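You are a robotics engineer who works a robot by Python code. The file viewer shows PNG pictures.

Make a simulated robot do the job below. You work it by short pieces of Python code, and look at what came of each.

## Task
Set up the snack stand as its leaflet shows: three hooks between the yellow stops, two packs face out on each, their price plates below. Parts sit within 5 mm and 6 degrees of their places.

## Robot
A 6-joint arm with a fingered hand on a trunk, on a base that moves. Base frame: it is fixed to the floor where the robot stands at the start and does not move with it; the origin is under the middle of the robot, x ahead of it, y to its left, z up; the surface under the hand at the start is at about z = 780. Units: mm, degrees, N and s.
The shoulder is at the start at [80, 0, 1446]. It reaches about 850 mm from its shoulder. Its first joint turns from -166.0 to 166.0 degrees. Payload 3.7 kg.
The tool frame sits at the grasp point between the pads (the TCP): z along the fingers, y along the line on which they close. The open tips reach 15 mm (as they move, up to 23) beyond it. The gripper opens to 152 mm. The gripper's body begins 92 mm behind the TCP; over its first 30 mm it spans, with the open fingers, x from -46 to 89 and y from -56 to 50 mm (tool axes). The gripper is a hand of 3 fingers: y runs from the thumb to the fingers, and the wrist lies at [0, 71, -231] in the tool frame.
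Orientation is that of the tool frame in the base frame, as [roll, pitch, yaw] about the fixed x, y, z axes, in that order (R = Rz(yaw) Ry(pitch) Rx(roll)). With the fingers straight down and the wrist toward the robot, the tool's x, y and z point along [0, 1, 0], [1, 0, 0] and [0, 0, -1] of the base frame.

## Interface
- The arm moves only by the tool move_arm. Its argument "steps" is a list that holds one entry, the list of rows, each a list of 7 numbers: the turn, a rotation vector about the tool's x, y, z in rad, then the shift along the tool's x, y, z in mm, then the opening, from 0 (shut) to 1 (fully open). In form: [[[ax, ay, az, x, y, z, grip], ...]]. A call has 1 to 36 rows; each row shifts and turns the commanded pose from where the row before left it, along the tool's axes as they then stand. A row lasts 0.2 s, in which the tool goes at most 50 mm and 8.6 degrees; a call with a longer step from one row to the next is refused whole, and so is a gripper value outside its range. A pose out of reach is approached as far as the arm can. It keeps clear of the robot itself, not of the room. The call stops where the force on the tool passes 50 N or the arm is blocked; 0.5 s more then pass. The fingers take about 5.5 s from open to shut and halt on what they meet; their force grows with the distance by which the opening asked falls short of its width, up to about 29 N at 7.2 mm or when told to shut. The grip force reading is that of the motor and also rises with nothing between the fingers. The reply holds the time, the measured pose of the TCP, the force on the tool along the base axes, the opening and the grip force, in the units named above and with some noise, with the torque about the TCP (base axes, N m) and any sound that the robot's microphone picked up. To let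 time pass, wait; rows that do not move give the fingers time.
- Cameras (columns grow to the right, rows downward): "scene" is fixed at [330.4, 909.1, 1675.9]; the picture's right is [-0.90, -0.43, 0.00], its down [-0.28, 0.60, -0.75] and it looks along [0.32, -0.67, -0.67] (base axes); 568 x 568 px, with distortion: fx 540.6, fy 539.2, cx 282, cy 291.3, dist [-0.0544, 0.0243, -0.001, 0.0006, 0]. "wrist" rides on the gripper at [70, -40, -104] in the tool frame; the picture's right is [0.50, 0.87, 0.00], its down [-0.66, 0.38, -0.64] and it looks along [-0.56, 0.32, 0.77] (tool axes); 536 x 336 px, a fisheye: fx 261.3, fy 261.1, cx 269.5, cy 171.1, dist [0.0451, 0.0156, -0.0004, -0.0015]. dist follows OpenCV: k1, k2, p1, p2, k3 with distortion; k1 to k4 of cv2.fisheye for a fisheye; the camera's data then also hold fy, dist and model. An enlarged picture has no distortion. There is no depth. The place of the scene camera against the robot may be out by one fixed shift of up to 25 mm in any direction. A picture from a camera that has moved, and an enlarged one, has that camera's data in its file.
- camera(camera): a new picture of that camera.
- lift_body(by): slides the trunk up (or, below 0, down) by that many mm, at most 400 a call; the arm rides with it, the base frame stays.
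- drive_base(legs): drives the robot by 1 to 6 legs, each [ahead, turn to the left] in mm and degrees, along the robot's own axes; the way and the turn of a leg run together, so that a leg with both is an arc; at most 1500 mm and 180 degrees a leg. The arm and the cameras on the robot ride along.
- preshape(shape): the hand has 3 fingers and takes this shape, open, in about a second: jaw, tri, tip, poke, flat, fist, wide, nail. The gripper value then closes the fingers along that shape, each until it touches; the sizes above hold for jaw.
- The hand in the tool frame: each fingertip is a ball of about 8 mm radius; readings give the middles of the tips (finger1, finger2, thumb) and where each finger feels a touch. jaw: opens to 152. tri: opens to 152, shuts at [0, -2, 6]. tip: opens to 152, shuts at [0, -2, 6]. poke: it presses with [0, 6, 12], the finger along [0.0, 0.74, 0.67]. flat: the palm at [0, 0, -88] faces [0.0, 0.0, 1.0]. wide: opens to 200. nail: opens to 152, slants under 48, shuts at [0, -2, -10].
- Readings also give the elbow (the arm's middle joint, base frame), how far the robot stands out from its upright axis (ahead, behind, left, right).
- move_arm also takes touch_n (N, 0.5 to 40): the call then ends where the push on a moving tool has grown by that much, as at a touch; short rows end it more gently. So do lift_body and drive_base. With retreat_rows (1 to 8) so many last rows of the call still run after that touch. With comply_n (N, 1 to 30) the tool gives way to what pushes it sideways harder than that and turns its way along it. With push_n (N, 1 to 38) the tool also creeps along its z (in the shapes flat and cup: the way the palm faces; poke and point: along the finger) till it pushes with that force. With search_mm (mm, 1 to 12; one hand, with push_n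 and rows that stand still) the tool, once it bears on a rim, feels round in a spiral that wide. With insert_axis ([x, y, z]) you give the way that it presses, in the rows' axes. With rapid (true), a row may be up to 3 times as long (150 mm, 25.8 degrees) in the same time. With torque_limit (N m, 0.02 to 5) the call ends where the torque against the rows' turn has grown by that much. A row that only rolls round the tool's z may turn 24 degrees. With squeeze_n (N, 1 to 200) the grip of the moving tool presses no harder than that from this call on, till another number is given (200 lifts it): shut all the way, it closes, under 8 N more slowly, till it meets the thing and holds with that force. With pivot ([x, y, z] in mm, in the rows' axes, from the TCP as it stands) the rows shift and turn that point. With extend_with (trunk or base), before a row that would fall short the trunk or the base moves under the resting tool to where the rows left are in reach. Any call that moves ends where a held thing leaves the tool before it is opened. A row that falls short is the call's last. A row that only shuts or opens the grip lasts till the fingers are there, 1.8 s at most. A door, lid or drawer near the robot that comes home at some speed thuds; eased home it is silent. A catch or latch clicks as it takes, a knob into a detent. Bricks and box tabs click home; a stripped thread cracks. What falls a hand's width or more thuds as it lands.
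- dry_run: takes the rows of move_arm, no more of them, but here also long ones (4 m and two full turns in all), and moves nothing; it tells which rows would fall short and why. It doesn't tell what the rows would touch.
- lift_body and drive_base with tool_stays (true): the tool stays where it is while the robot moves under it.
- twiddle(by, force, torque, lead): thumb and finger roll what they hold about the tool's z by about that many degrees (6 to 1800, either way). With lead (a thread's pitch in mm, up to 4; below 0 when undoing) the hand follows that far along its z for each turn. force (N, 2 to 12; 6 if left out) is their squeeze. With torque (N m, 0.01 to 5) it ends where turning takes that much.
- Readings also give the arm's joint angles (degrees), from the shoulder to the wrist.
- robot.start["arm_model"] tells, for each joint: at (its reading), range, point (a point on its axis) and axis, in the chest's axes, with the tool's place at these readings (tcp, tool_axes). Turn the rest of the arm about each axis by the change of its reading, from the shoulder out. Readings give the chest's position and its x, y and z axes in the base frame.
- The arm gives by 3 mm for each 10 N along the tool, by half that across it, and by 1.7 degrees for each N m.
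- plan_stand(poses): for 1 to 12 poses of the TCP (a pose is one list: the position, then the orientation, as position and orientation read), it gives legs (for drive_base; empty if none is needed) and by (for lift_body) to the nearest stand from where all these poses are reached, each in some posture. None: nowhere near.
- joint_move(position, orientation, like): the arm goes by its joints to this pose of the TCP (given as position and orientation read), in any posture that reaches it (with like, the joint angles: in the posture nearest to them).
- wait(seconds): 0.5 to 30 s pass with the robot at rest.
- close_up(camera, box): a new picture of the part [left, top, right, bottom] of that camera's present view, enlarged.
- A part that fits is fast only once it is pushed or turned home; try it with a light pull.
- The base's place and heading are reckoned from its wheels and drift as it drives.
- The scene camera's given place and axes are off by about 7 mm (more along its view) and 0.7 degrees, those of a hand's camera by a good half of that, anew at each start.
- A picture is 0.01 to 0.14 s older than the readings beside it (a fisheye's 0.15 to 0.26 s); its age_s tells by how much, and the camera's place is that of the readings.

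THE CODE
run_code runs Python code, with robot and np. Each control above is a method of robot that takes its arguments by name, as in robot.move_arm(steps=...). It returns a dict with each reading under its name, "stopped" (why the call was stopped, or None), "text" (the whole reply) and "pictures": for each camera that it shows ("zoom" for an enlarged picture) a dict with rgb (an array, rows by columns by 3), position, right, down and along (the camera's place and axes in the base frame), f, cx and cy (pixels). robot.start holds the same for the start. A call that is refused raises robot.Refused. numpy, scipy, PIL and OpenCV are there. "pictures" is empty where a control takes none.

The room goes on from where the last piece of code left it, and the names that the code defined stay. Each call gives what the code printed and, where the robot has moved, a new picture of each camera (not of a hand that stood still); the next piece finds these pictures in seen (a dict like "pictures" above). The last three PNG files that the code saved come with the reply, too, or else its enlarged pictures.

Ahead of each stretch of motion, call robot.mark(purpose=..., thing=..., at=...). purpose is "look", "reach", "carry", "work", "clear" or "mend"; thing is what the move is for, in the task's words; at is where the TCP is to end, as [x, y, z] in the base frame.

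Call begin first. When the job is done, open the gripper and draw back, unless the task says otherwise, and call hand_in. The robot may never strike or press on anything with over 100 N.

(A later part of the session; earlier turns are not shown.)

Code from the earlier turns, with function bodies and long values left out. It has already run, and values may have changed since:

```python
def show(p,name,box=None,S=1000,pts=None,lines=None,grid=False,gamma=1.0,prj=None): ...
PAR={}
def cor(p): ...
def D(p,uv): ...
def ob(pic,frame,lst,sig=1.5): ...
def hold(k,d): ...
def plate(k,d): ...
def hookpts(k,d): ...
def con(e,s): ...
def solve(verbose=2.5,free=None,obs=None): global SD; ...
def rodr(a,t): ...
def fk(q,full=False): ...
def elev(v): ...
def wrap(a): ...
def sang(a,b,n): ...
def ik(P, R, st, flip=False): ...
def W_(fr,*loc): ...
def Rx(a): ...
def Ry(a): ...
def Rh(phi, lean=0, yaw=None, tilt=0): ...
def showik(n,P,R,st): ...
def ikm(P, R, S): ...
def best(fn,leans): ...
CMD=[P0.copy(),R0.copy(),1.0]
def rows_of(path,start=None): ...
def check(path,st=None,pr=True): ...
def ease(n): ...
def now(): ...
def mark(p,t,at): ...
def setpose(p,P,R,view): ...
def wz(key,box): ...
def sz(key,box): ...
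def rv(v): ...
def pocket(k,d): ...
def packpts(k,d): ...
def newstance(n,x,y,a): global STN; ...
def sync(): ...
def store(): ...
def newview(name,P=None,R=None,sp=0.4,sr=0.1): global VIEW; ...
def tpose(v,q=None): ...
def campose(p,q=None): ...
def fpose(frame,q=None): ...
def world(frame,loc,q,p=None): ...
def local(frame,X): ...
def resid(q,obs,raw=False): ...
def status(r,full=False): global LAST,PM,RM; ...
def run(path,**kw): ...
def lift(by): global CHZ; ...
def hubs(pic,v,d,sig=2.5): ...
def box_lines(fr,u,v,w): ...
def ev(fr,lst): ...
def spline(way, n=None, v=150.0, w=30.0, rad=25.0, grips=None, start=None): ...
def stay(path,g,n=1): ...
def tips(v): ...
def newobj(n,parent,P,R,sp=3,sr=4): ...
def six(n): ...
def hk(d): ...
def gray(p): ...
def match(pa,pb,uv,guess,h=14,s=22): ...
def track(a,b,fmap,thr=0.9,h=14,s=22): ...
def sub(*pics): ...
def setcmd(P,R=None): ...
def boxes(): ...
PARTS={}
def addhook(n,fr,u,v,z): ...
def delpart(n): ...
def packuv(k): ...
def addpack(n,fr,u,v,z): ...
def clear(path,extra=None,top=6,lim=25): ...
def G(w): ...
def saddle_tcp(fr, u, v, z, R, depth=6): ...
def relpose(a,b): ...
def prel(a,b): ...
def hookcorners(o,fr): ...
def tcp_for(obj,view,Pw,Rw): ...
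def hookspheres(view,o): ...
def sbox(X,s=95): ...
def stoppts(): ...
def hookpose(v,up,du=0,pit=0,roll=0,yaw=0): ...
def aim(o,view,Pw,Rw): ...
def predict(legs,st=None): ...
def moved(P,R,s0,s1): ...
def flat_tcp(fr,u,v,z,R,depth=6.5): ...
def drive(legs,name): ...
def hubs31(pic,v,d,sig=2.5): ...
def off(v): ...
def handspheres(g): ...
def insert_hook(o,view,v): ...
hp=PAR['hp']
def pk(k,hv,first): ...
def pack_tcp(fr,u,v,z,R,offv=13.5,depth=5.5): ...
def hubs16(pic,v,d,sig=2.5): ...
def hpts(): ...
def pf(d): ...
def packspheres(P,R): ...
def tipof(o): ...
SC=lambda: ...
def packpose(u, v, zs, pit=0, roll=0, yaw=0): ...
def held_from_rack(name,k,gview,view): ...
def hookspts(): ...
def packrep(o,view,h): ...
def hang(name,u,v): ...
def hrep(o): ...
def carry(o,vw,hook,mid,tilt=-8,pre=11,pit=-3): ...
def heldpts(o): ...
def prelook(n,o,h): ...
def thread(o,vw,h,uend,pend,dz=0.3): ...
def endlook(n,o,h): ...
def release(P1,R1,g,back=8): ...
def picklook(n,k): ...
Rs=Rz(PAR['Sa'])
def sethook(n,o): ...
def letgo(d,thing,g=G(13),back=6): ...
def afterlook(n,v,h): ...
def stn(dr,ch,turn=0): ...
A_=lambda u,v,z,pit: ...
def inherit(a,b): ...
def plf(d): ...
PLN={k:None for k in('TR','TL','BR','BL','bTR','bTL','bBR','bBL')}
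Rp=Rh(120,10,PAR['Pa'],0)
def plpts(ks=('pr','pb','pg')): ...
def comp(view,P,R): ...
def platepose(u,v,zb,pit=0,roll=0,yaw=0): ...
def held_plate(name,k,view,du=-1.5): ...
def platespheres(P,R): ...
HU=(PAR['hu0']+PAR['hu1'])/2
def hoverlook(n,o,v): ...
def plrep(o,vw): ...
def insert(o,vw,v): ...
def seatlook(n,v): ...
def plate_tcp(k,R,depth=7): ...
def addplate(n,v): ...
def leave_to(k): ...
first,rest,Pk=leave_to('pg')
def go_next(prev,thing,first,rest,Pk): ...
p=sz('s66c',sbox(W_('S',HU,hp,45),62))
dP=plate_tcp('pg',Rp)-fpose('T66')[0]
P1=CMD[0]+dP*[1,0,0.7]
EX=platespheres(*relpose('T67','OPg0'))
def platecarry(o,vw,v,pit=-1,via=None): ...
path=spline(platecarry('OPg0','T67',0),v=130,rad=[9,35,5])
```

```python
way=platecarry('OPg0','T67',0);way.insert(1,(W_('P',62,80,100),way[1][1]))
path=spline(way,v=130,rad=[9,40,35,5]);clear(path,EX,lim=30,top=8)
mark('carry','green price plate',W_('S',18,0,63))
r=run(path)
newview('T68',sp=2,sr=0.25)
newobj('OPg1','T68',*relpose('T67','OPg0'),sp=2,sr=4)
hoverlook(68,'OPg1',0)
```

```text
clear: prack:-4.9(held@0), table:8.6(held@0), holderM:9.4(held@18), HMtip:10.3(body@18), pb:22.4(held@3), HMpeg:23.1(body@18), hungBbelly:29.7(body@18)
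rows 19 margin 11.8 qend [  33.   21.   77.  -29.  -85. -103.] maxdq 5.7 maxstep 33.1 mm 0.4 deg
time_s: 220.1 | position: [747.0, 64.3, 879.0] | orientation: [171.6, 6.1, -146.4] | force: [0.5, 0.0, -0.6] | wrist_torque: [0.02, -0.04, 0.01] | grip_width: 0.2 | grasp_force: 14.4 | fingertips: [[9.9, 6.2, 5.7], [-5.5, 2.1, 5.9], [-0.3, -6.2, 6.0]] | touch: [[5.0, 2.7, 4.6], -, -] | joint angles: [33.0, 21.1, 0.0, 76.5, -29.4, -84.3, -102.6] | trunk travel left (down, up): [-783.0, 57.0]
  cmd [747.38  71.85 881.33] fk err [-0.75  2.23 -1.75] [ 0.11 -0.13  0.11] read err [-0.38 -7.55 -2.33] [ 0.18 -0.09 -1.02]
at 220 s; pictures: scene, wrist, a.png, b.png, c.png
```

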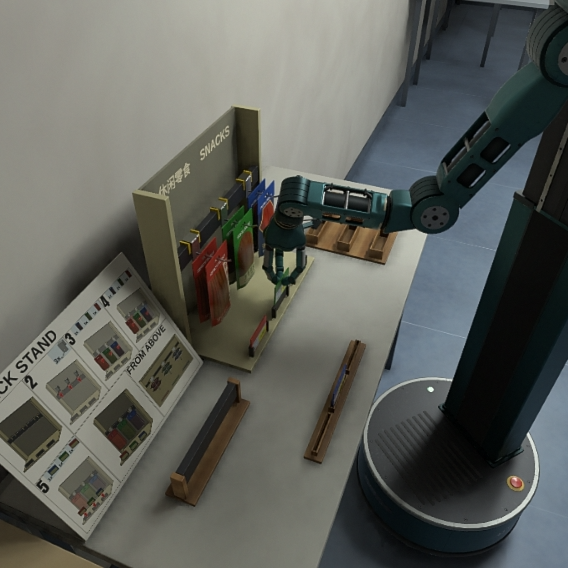

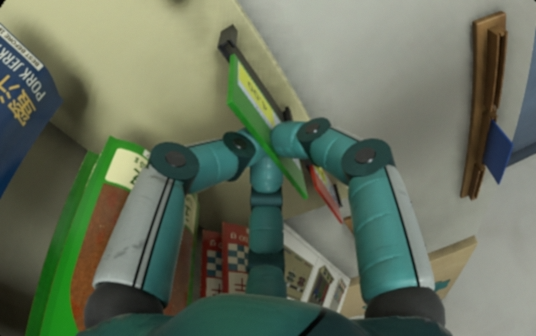

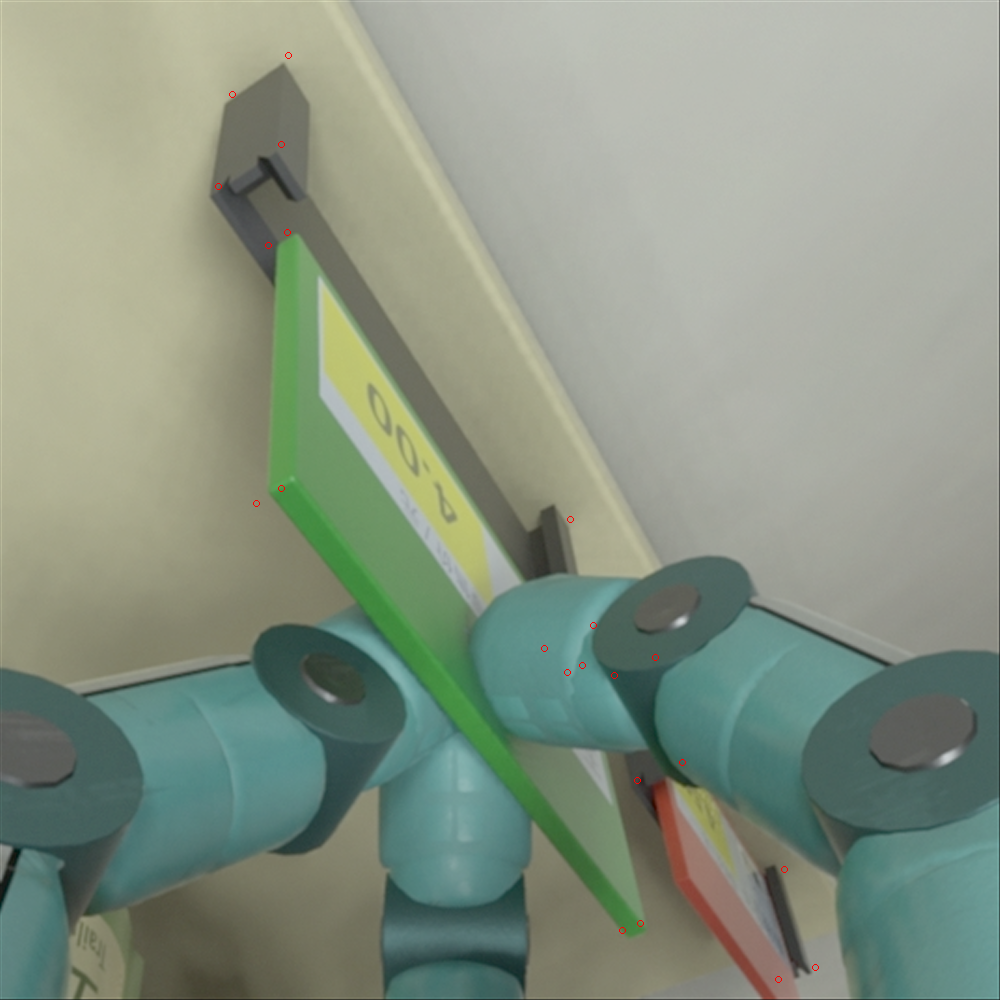

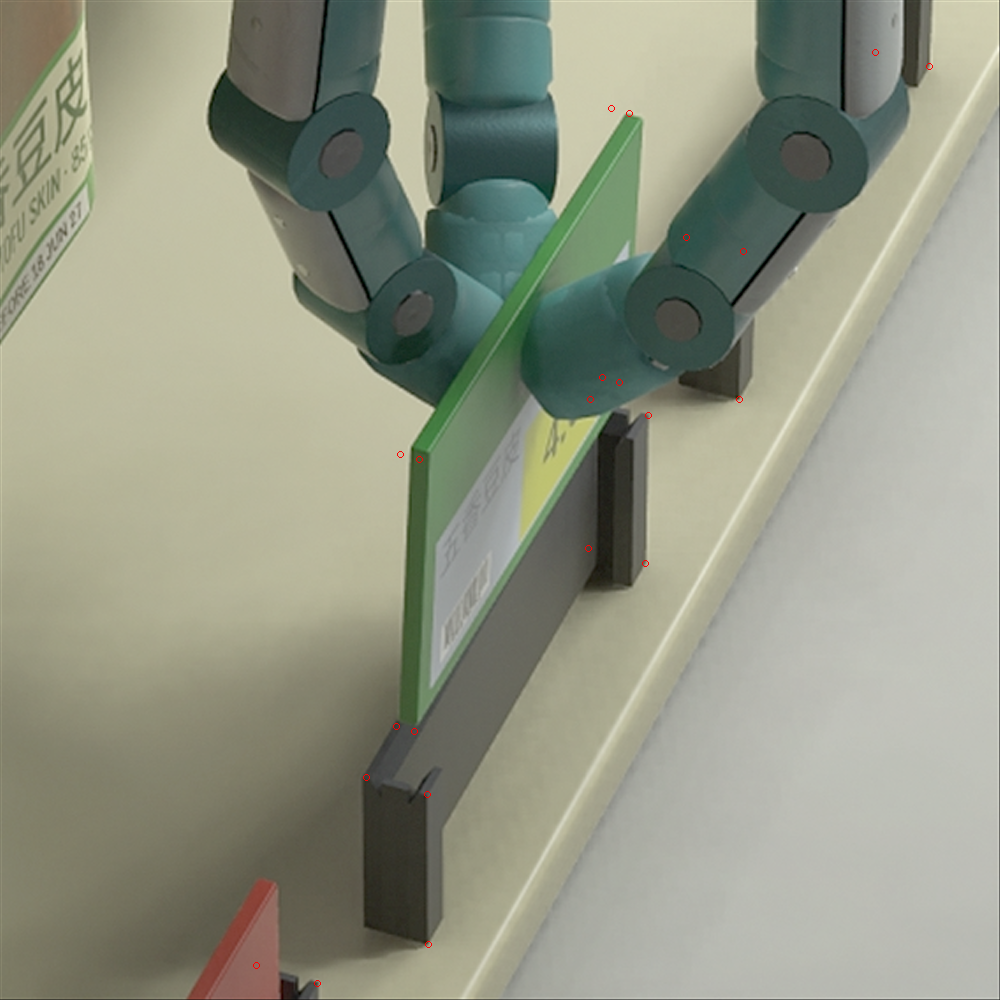

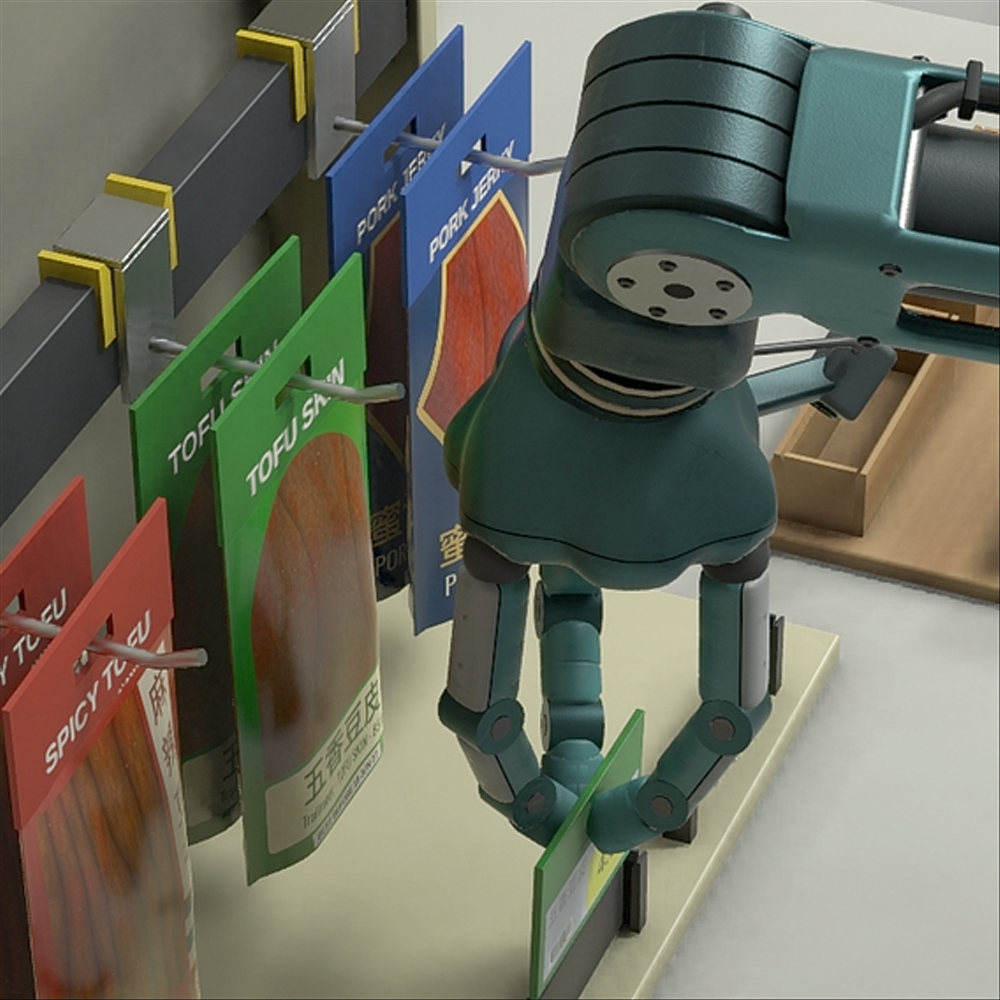

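```python
ob('w68a','S',hold('M',dict(RFB=(284,63),RBB=(225,103),RFT=(275,153),RBT=(210,195),RIB=(310,103),LIB=(555,505)))+hold('L',dict(LIB=(774,864),LFT=(811,972))))
ob('w68a','OPg1',plf(dict(TR=(293,479),bTR=(268,494),BR=(297,231),bBR=(278,244),TL=(645,931),bTL=(628,938))))
ob('hand68','OPg1',plf(dict(TR=(643,119),bTR=(626,114),TL=(429,452),bTL=(411,447),BL=(418,725),bBL=(400,719))))
solve(free=six('T68')+six('OPg1'),obs=sub('w68a','hand68'))
plrep('OPg1','T68')
def insert(o,vw,v,pits=(-1.5,-1.5,-1,-0.5),du=0.3):
    Pv,Rv=fpose(vw)
    A=lambda zb,pit:comp(vw,*tcp_for(o,vw,*platepose(HU+du,v,zb,pit)))
    path=spline([A(z,p) for z,p in zip((46,38,26,12.5),pits)],n=12,v=30,w=15,rad=[3,3,3,3])
    check(path);clear([(P+Pv-CMD[0],R,g) for P,R,g in path]);return path
path=insert('OPg1','T68',0)
```

```text
rms 1.523504631841885
   w68a (hu1,0-hw,tb+hh) [210. 195.] [3.84 0.12]
   hand68 (plt/2,plw,-pH) [400. 719.] [0.68 3.82]
OPg1 in S [ 11.66   0.88 103.97] rpy [ 1.13 -1.39 -0.75]
bottom [[ 12.42 -38.92  51.19]
 [ 12.93   1.89  51.99]
 [ 13.45  42.7   52.8 ]] HU 14.72164109671584 52.00365659224838
[[ -7.33  -0.14  -8.96]
 [  8.     4.2   -8.68]
 [  7.76  -5.45 -10.33]] [-0.49 -0.28 -1.07]
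rows 12 margin 30.2 qend [ 33.  23.  65. -31. -77. -99.] maxdq 1.5 maxstep 5.0 mm 0.6 deg
  clear: holderM:4.5(th0@11), HMtip:8.4(body@4), HMpeg:21.6(body@4), hungBbelly:23.9(body@11)
at 220 s; pictures: none, as the robot has not moved
```

```python
r=run(path,touch_n=3.5)
newview('T69',sp=2,sr=0.25);inherit('T69','T68')
seatlook(69,0)
```

```text
rows 12 margin 30.2 qend [ 33.  23.  65. -31. -77. -99.] maxdq 1.5 maxstep 5.0 mm 0.6 deg
time_s: 222.9 | position: [749.3, 63.6, 840.2] | orientation: [171.9, 4.6, -145.9] | force: [0.5, 0.6, -0.1] | wrist_torque: [-0.01, 0.03, -0.01] | grip_width: 0.2 | grasp_force: 14.3 | fingertips: [[9.9, 6.2, 5.7], [-5.5, 2.1, 5.9], [-0.3, -6.2, 6.0]] | touch: [[5.5, 2.3, 5.2], -, -] | joint angles: [33.0, 23.2, 0.0, 64.7, -30.6, -76.9, -98.9] | trunk travel left (down, up): [-783.0, 57.0]
  cmd [750.32  71.2  841.81] fk err [-1.49  1.26 -1.26] [ 0.21  0.22 -0.11] read err [-1.02 -7.6  -1.61] [ 0.28  0.16 -1.28]
at 223 s; pictures: scene, wrist, a.png, b.png
```

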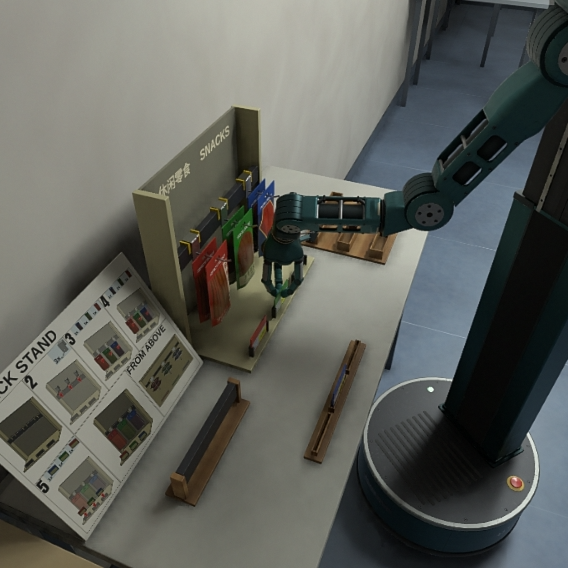

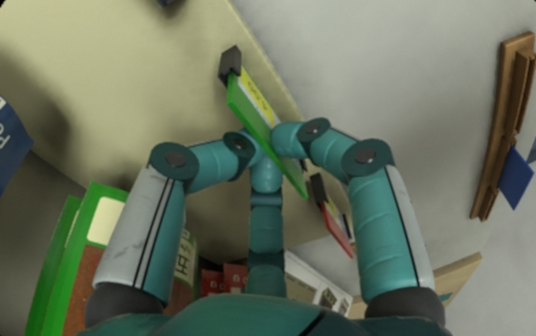

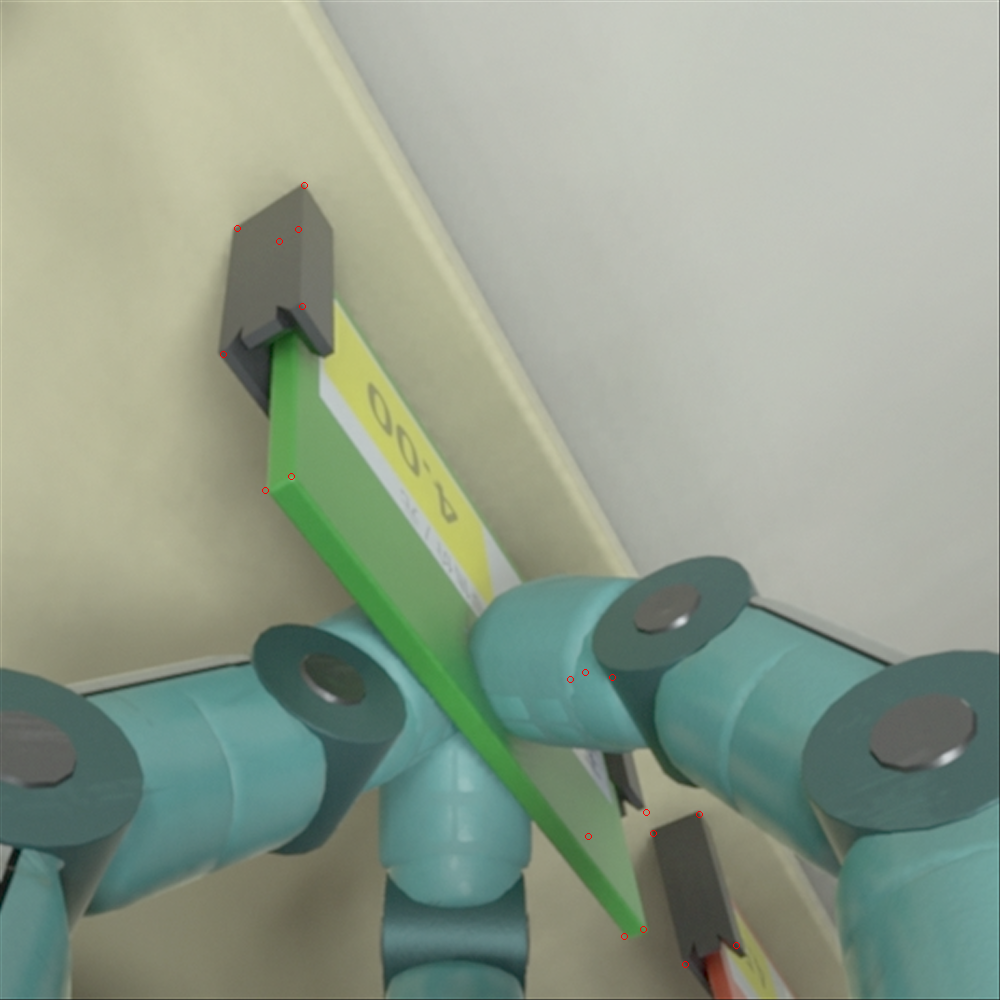

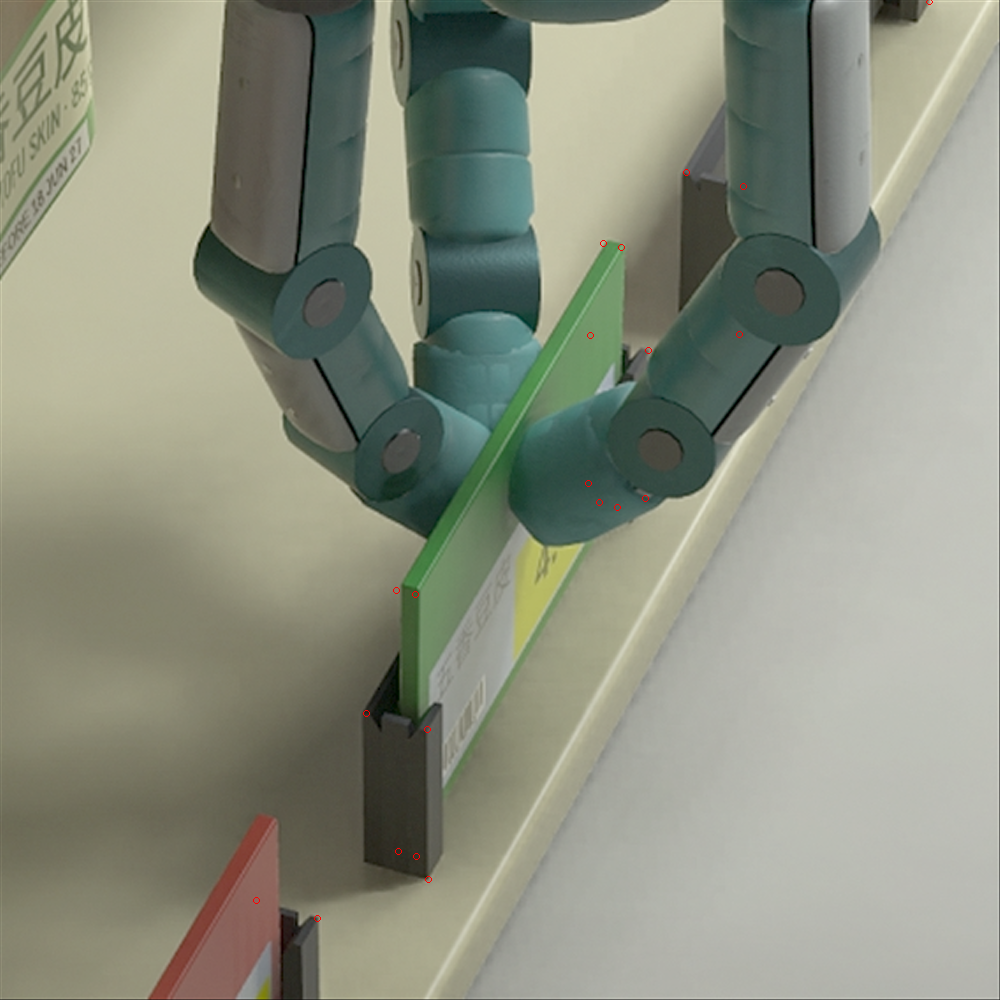

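```python
addplate('setG',0)
Pk=plate_tcp('pb',Rp)+[2.0,1.8,1.2]
P0,R0_=CMD[0].copy(),CMD[1].copy()
first=[(P0,R0_,G(19))]
rest=spline([(P0+[0,0,32],Rh(120,10,None,1)),(Pk+[3,0,36],Rp),(Pk,Rp)],v=120,rad=[9,14,5],start=list(first[0]))
m=check(first+rest);clear(first+rest,lim=30,top=8);assert m>2
r=go_next('green price plate','blue price plate',first,rest,Pk)
newview('T70',sp=2,sr=0.25)
p=wz('w70a',[150,10,390,250]);show(cor(p),'a.png',gamma=0.7,pts=plpts(('pb',)))
p=sz('hand70',sbox(CMD[0]+[0,0,-10],80));show(cor(p),'b.png',gamma=0.7,pts=np.vstack([plpts(('pb',)),tips('T70')]))
p=sz('s70c',sbox(W_('S',HU,0,45),62));show(cor(p),'c.png',gamma=0.6,pts=ev('OZ',plf(PLN)))
```

```text
rows 18 margin 7.2 qend [  -8.   13.   80.  -31. -103.  -66.] maxdq 4.6 maxstep 30.4 mm 0.7 deg
  clear: pb:2.2(f10@17), setG:2.7(f10@2), holderM:6.9(th0@0), HMtip:8.3(body@4), prack:19.8(th0@17), HMpeg:21.0(body@4), hungBbelly:23.4(body@0)
rows 1 margin 37.7 qend [ 33.  23.  65. -31. -77. -99.] maxdq 0 maxstep 0.0 mm 0.0 deg
time_s: 224.4 | position: [749.0, 63.5, 840.2] | orientation: [171.9, 4.6, -145.9] | force: [0.1, 0.3, -0.2] | mean force: [0.26, 0.04, -0.01] | wrist_torque: [0.0, -0.01, -0.02] | grip_width: 20.5 | grasp_force: 0.0 | fingertips: [[16.1, 8.6, 5.7], [-15.3, 9.2, 5.3], [0.3, -17.8, 6.2]] | joint angles: [33.0, 23.2, 0.0, 64.7, -30.6, -76.9, -98.9] | trunk travel left (down, up): [-783.0, 57.0]
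  cmd [750.32  71.2  841.81] fk err [-1.49  1.26 -1.26] [ 0.21  0.22 -0.11] read err [-1.32 -7.7  -1.61] [ 0.28  0.16 -1.28]
rows 17 margin 7.2 qend [  -8.   13.   80.  -31. -103.  -66.] maxdq 4.6 maxstep 30.4 mm 0.7 deg
time_s: 228.3 | position: [530.1, 247.9, 838.5] | orientation: [171.3, 4.8, -146.3] | force: [-0.1, 0.2, -0.3] | wrist_torque: [-0.03, -0.01, 0.02] | grip_width: 19.8 | grasp_force: 0.0 | fingertips: [[15.1, 9.5, 6.2], [-15.3, 9.2, 5.3], [-0.8, -17.0, 5.7]] | joint angles: [-7.8, 13.4, 0.0, 79.2, -30.5, -102.2, -65.7] | trunk travel left (down, up): [-783.0, 57.0]
  cmd [529.34 253.81 838.86] fk err [-1.59 -0.16 -1.1 ] [-0.15  0.14  0.07] read err [ 0.76 -5.91 -0.36] [-0.09  0.16 -0.94]
at 228 s; pictures: scene, wrist, a.png, b.png, c.png
```

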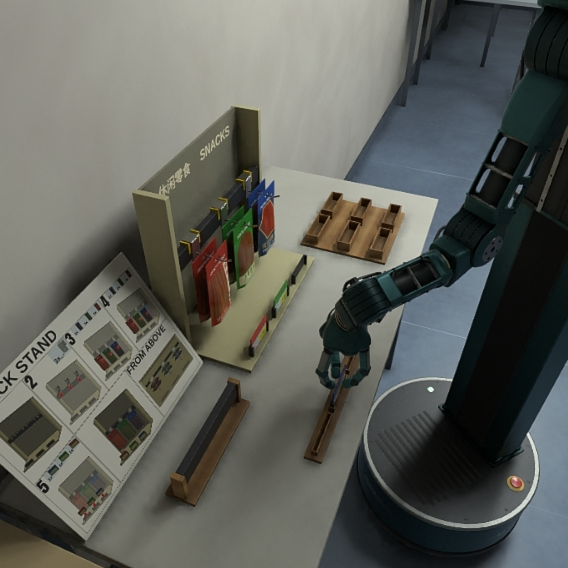

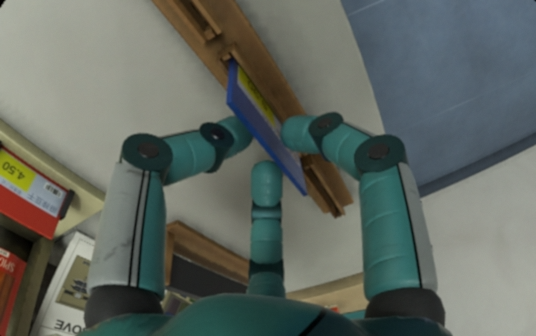

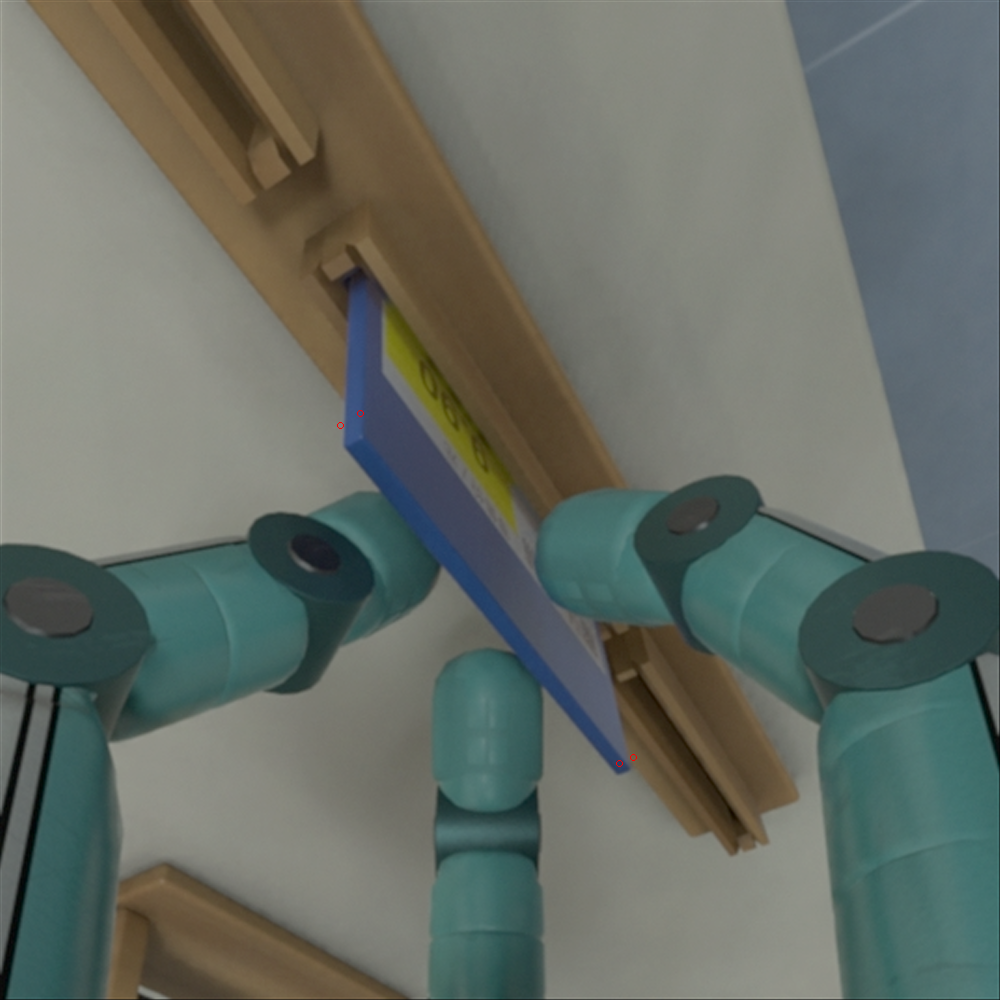

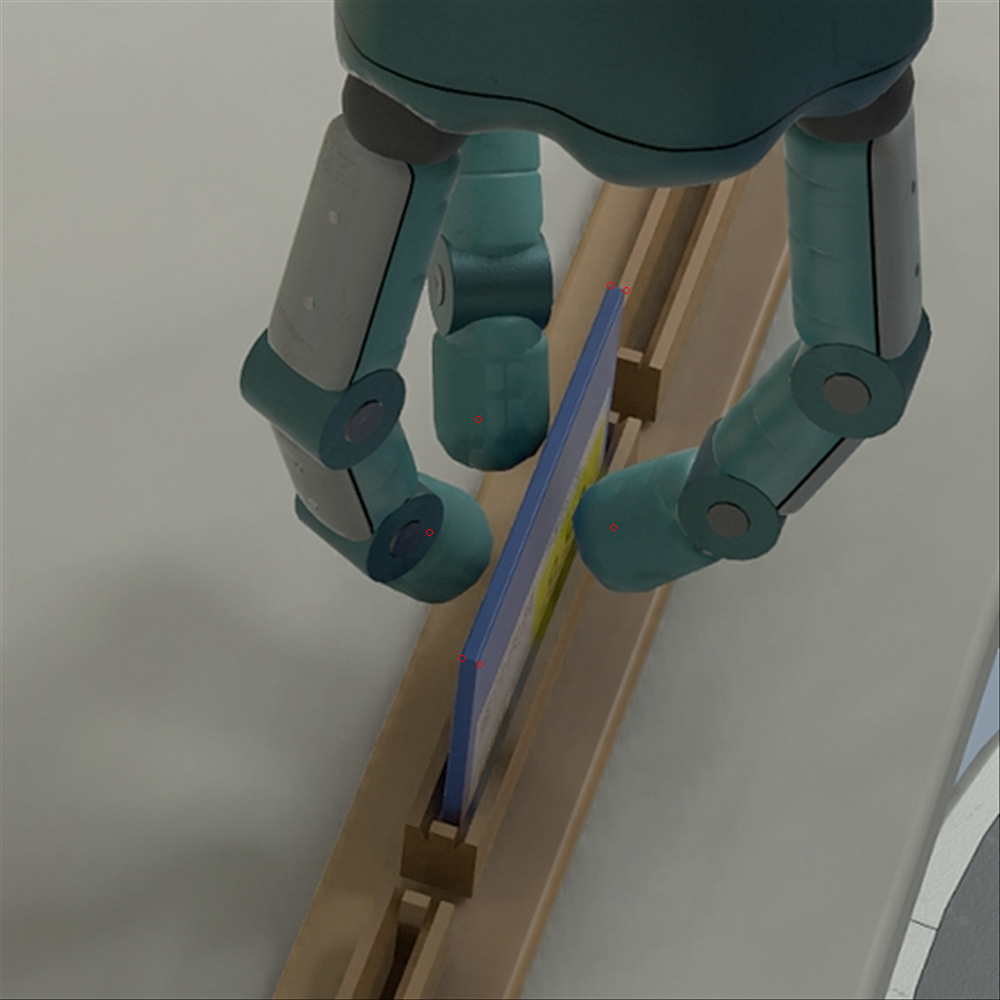

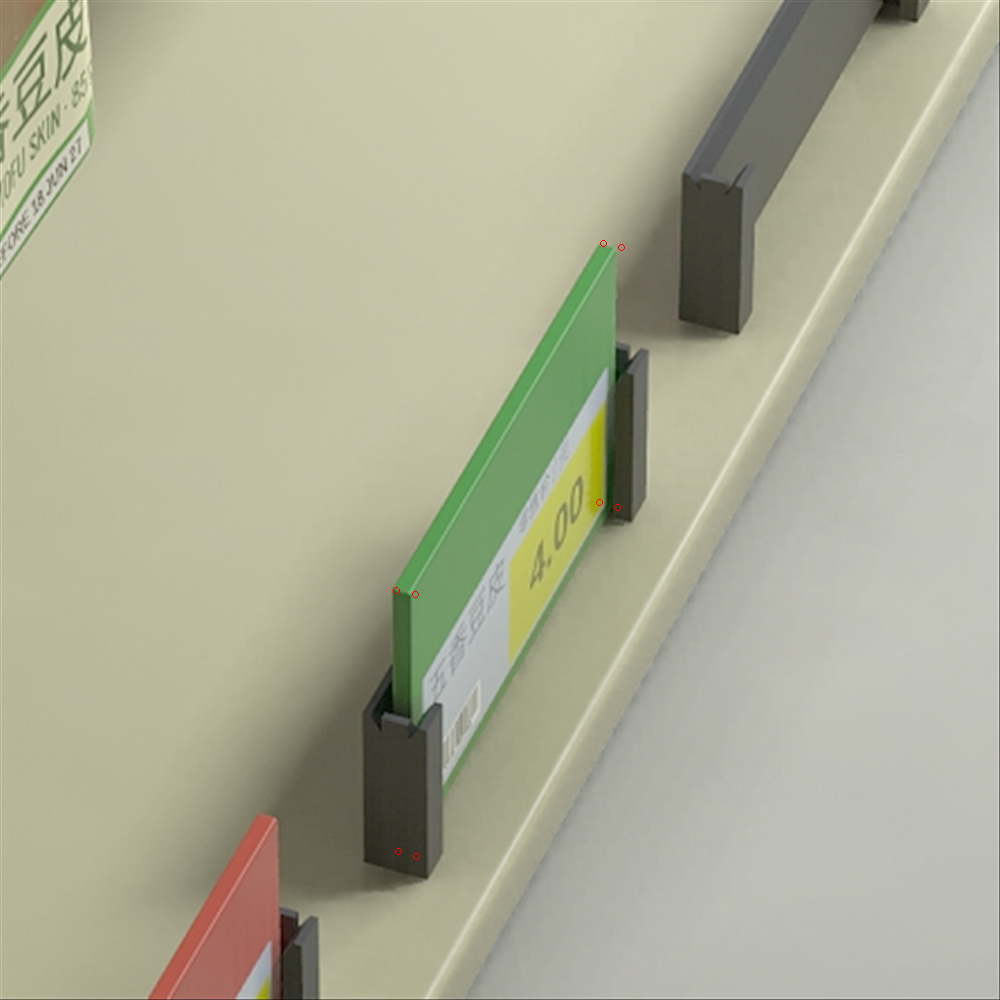

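```python
ob('w70a','P',plate('pb',dict(RB=(344,448),RF=(363,438),LB=(617,774),LF=(631,768))))
solve(free=six('T70'),obs=sub('w70a'));print(off('T70'));print(local('P',tips('T70')))
dP=plate_tcp('pb',Rp)-fpose('T70')[0];print(dP);assert np.linalg.norm(dP)<2.5
r=run(stay([],0,1),squeeze_n=14)
held_plate('OPb0','pb','T70',0);PARTS.pop('pb')
EX=platespheres(*relpose('T70','OPb0'))
way=platecarry('OPb0','T70',-hp);way[-1]=(way[-1][0]+[0.5,-1,0],way[-1][1])
path=spline(way,v=130,rad=[9,35,5]);check(path);clear(path,EX,lim=35,top=8)
print(np.array([local('P',x[0]) for x in path[:6]]))
```

```text
rms 0.3182933113064466
[-1.33 -2.76 -0.09]
[[-13.88  -0.53  53.04]
 [ 12.6   14.04  56.53]
 [ 13.15 -15.37  50.91]]
[-0.67  0.96 -1.11]
rows 1 margin 12.5 qend [  -8.   13.   80.  -31. -103.  -66.] maxdq 0 maxstep 0.0 mm 0.0 deg
time_s: 229.8 | position: [529.9, 247.7, 838.0] | orientation: [171.3, 4.8, -146.3] | force: [-0.2, -0.5, 0.3] | mean force: [-0.02, 0.09, 0.08] | wrist_torque: [-0.02, 0.03, 0.0] | grip_width: 2.3 | grasp_force: 14.5 | fingertips: [[8.6, 5.0, 6.3], [-6.5, 3.2, 4.7], [-0.3, -7.0, 5.0]] | touch: [[5.0, 3.2, 6.0], -, -] | joint angles: [-7.9, 13.4, 0.0, 79.2, -30.5, -102.2, -65.6] | trunk travel left (down, up): [-783.0, 57.0]
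  cmd [529.34 253.81 838.86] fk err [-2.    0.31 -1.08] [-0.12  0.1   0.09] read err [ 0.56 -6.11 -0.86] [-0.09  0.16 -0.94]
rows 19 margin 5.9 qend [  51.   19.   81.  -24.  -78. -120.] maxdq 6.0 maxstep 34.1 mm 0.1 deg
  clear: prack:-5.9(held@0), table:7.8(held@0), holderR:9.4(held@18), HRtip:9.5(body@18), HRpeg:22.3(body@18), hungDbelly:29.1(body@18)
[[  5.52   0.36  62.58]
 [  5.52   0.36  72.47]
 [  5.52   0.36  88.04]
 [ 11.98 -12.78  97.69]
 [ 22.85 -34.87  98.66]
 [ 35.21 -60.01  99.77]]
at 230 s; pictures: scene, wrist
```

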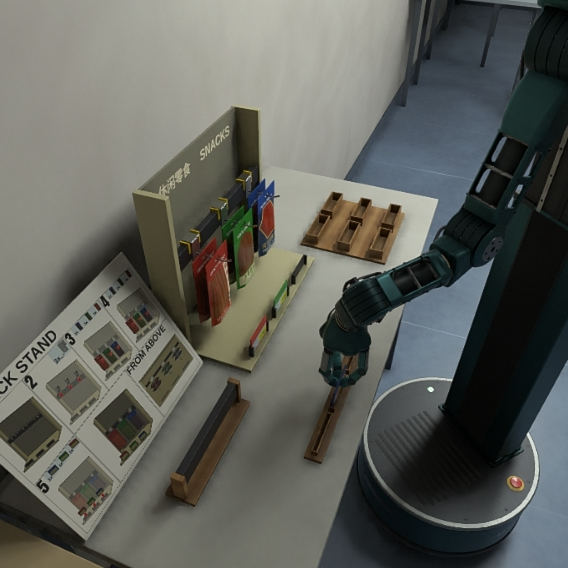

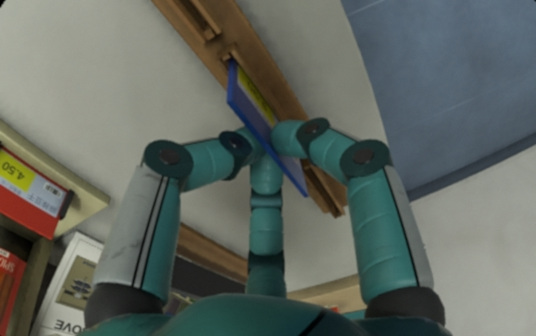

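```python
mark('carry','blue price plate',W_('S',18,-hp,63))
r=run(path)
newview('T71',sp=2,sr=0.25)
newobj('OPb1','T71',*relpose('T70','OPb0'),sp=2,sr=4)
hoverlook(71,'OPb1',-hp)
```

```text
rows 19 margin 5.9 qend [  51.   19.   81.  -24.  -78. -120.] maxdq 6.0 maxstep 34.1 mm 0.1 deg
time_s: 234.0 | position: [756.4, -66.5, 880.8] | orientation: [171.5, 5.6, -146.3] | force: [1.1, 0.3, 0.3] | wrist_torque: [-0.01, -0.01, -0.01] | grip_width: 2.3 | grasp_force: 14.2 | fingertips: [[8.6, 5.0, 6.3], [-6.5, 3.2, 4.7], [-0.3, -7.0, 5.0]] | touch: [[5.1, 3.0, 5.6], -, [0.8, -3.2, 4.9]] | joint angles: [51.2, 18.7, 0.0, 80.6, -24.0, -78.1, -119.9] | trunk travel left (down, up): [-783.0, 57.0]
  cmd [759.82 -59.07 882.44] fk err [-1.11  2.3  -1.6 ] [0.11 0.37 0.12] read err [-3.42 -7.43 -1.64] [ 0.07  0.38 -0.95]
at 234 s; pictures: scene, wrist, a.png, b.png, c.png
```

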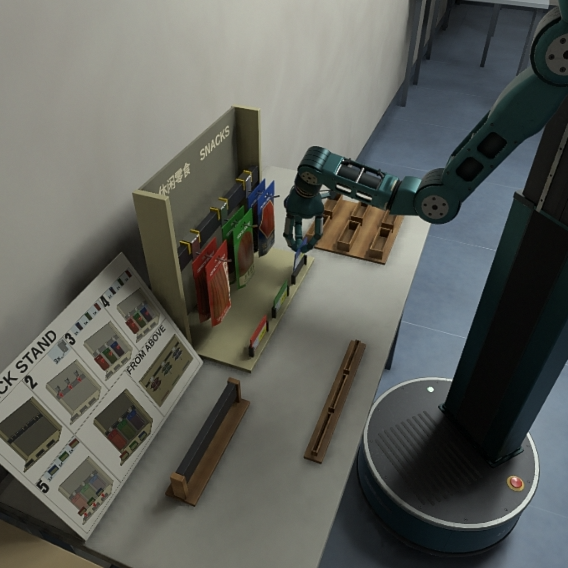

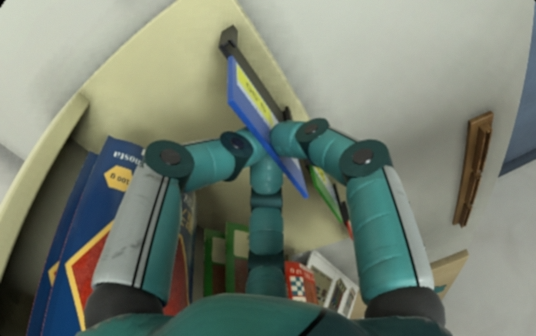

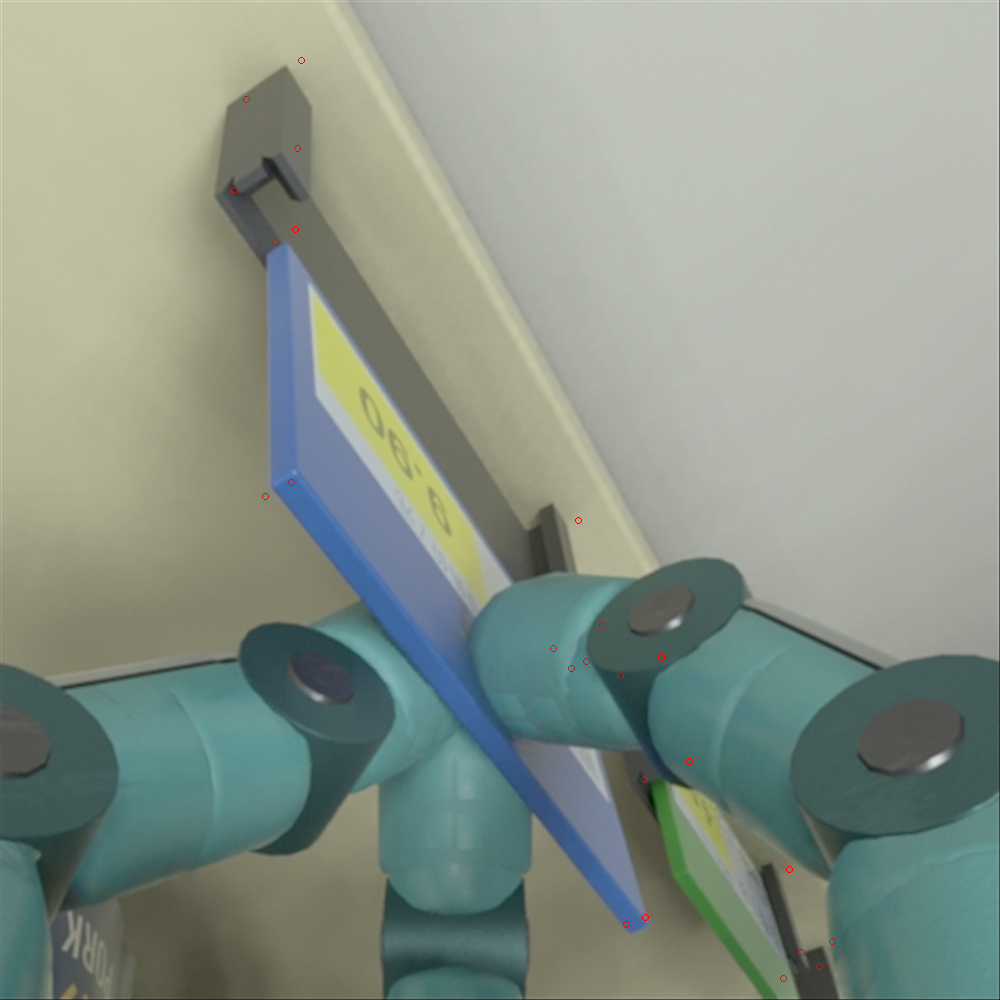

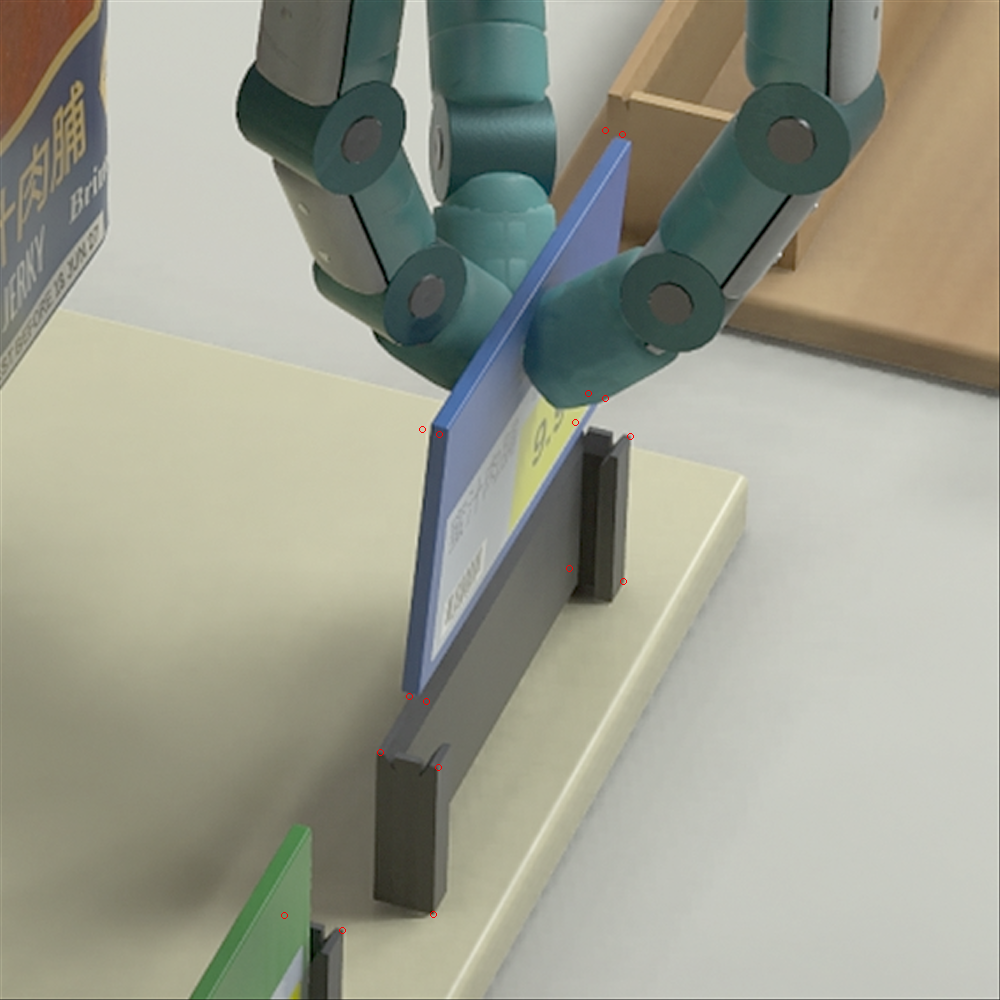

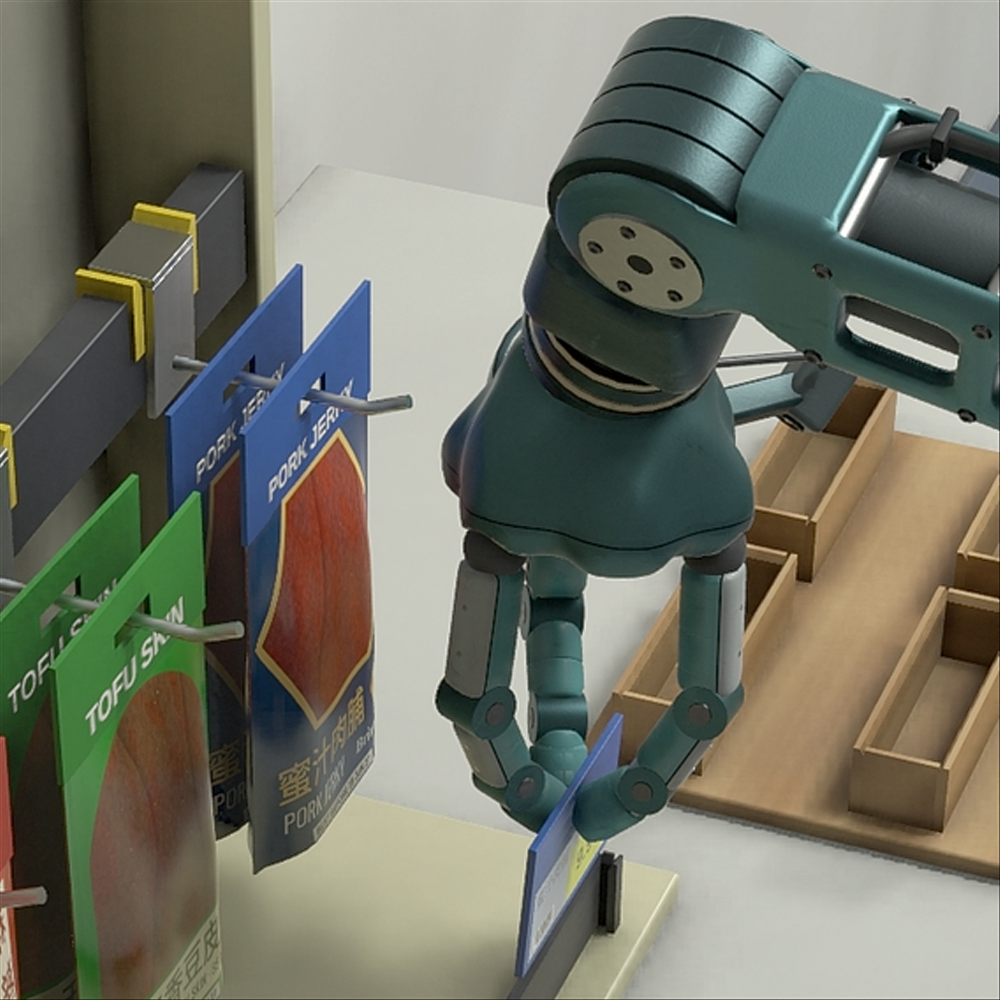

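```python
ob('w71a','S',hold('R',dict(RFB=(287,65),RBB=(227,105),RFT=(280,153),RBT=(215,196),RIB=(312,106),LIB=(552,504)))+hold('M',dict(LIB=(771,863))))
ob('w71a','OPb1',plf(dict(TR=(296,471),bTR=(271,486),BR=(286,242),bBR=(266,255),TL=(649,927),bTL=(632,934))))
ob('hand71','OPb1',plf(dict(TR=(631,142),bTR=(615,138),TL=(448,428),bTL=(431,424),BL=(419,694),bBL=(402,689))))
solve(free=six('T71')+six('OPb1'),obs=sub('w71a','hand71'))
plrep('OPb1','T71')
path=insert('OPb1','T71',-hp,pits=(-3,-2.7,-1.8,-1))
```

```text
rms 1.520808425150094
   hand71 (-plt/2,plw,-pH) [419. 694.] [0.25 3.85]
OPb1 in S [  12.04 -129.26  104.17] rpy [ 1.6  -3.34 -0.42]
bottom [[  14.85 -168.64   51.13]
 [  15.08 -127.83   52.27]
 [  15.31  -87.03   53.41]] HU 14.72164109671584 52.00365659224838
[[-5.7  -0.78 -8.24]
 [ 8.34  5.02 -6.55]
 [ 8.06 -6.74 -8.6 ]] [-0.99  0.69 -0.88]
rows 12 margin 36.7 qend [  51.   21.   69.  -27.  -72. -116.] maxdq 1.7 maxstep 5.0 mm 0.7 deg
  clear: holderR:5.4(th0@11), HRtip:7.9(body@4), hungDbelly:21.1(body@11), HRpeg:21.1(body@5)
at 234 s; pictures: none, as the robot has not moved
```

```python
r=run(path,touch_n=3.5)
newview('T72',sp=2,sr=0.25);inherit('T72','T71')
seatlook(72,-hp)
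```

```text
rows 12 margin 36.7 qend [  51.   21.   69.  -27.  -72. -116.] maxdq 1.7 maxstep 5.0 mm 0.7 deg
time_s: 236.6 | position: [757.0, -66.3, 840.6] | orientation: [172.3, 3.3, -145.9] | force: [-0.6, 0.1, 0.8] | wrist_torque: [0.01, 0.03, 0.0] | grip_width: 2.3 | grasp_force: 13.8 | fingertips: [[8.6, 5.0, 6.3], [-6.5, 3.2, 4.7], [-0.3, -7.0, 5.0]] | touch: [[5.0, 3.3, 5.4], -, -] | joint angles: [50.3, 20.9, 0.0, 68.6, -26.9, -70.9, -115.9] | trunk travel left (down, up): [-783.0, 57.0]
  cmd [761.86 -59.58 842.62] fk err [-0.47  2.23 -1.45] [ 0.03 -0.29  0.15] read err [-4.86 -6.72 -2.02] [-0.12 -0.39 -0.95]
at 237 s; pictures: scene, wrist, a.png, b.png
```

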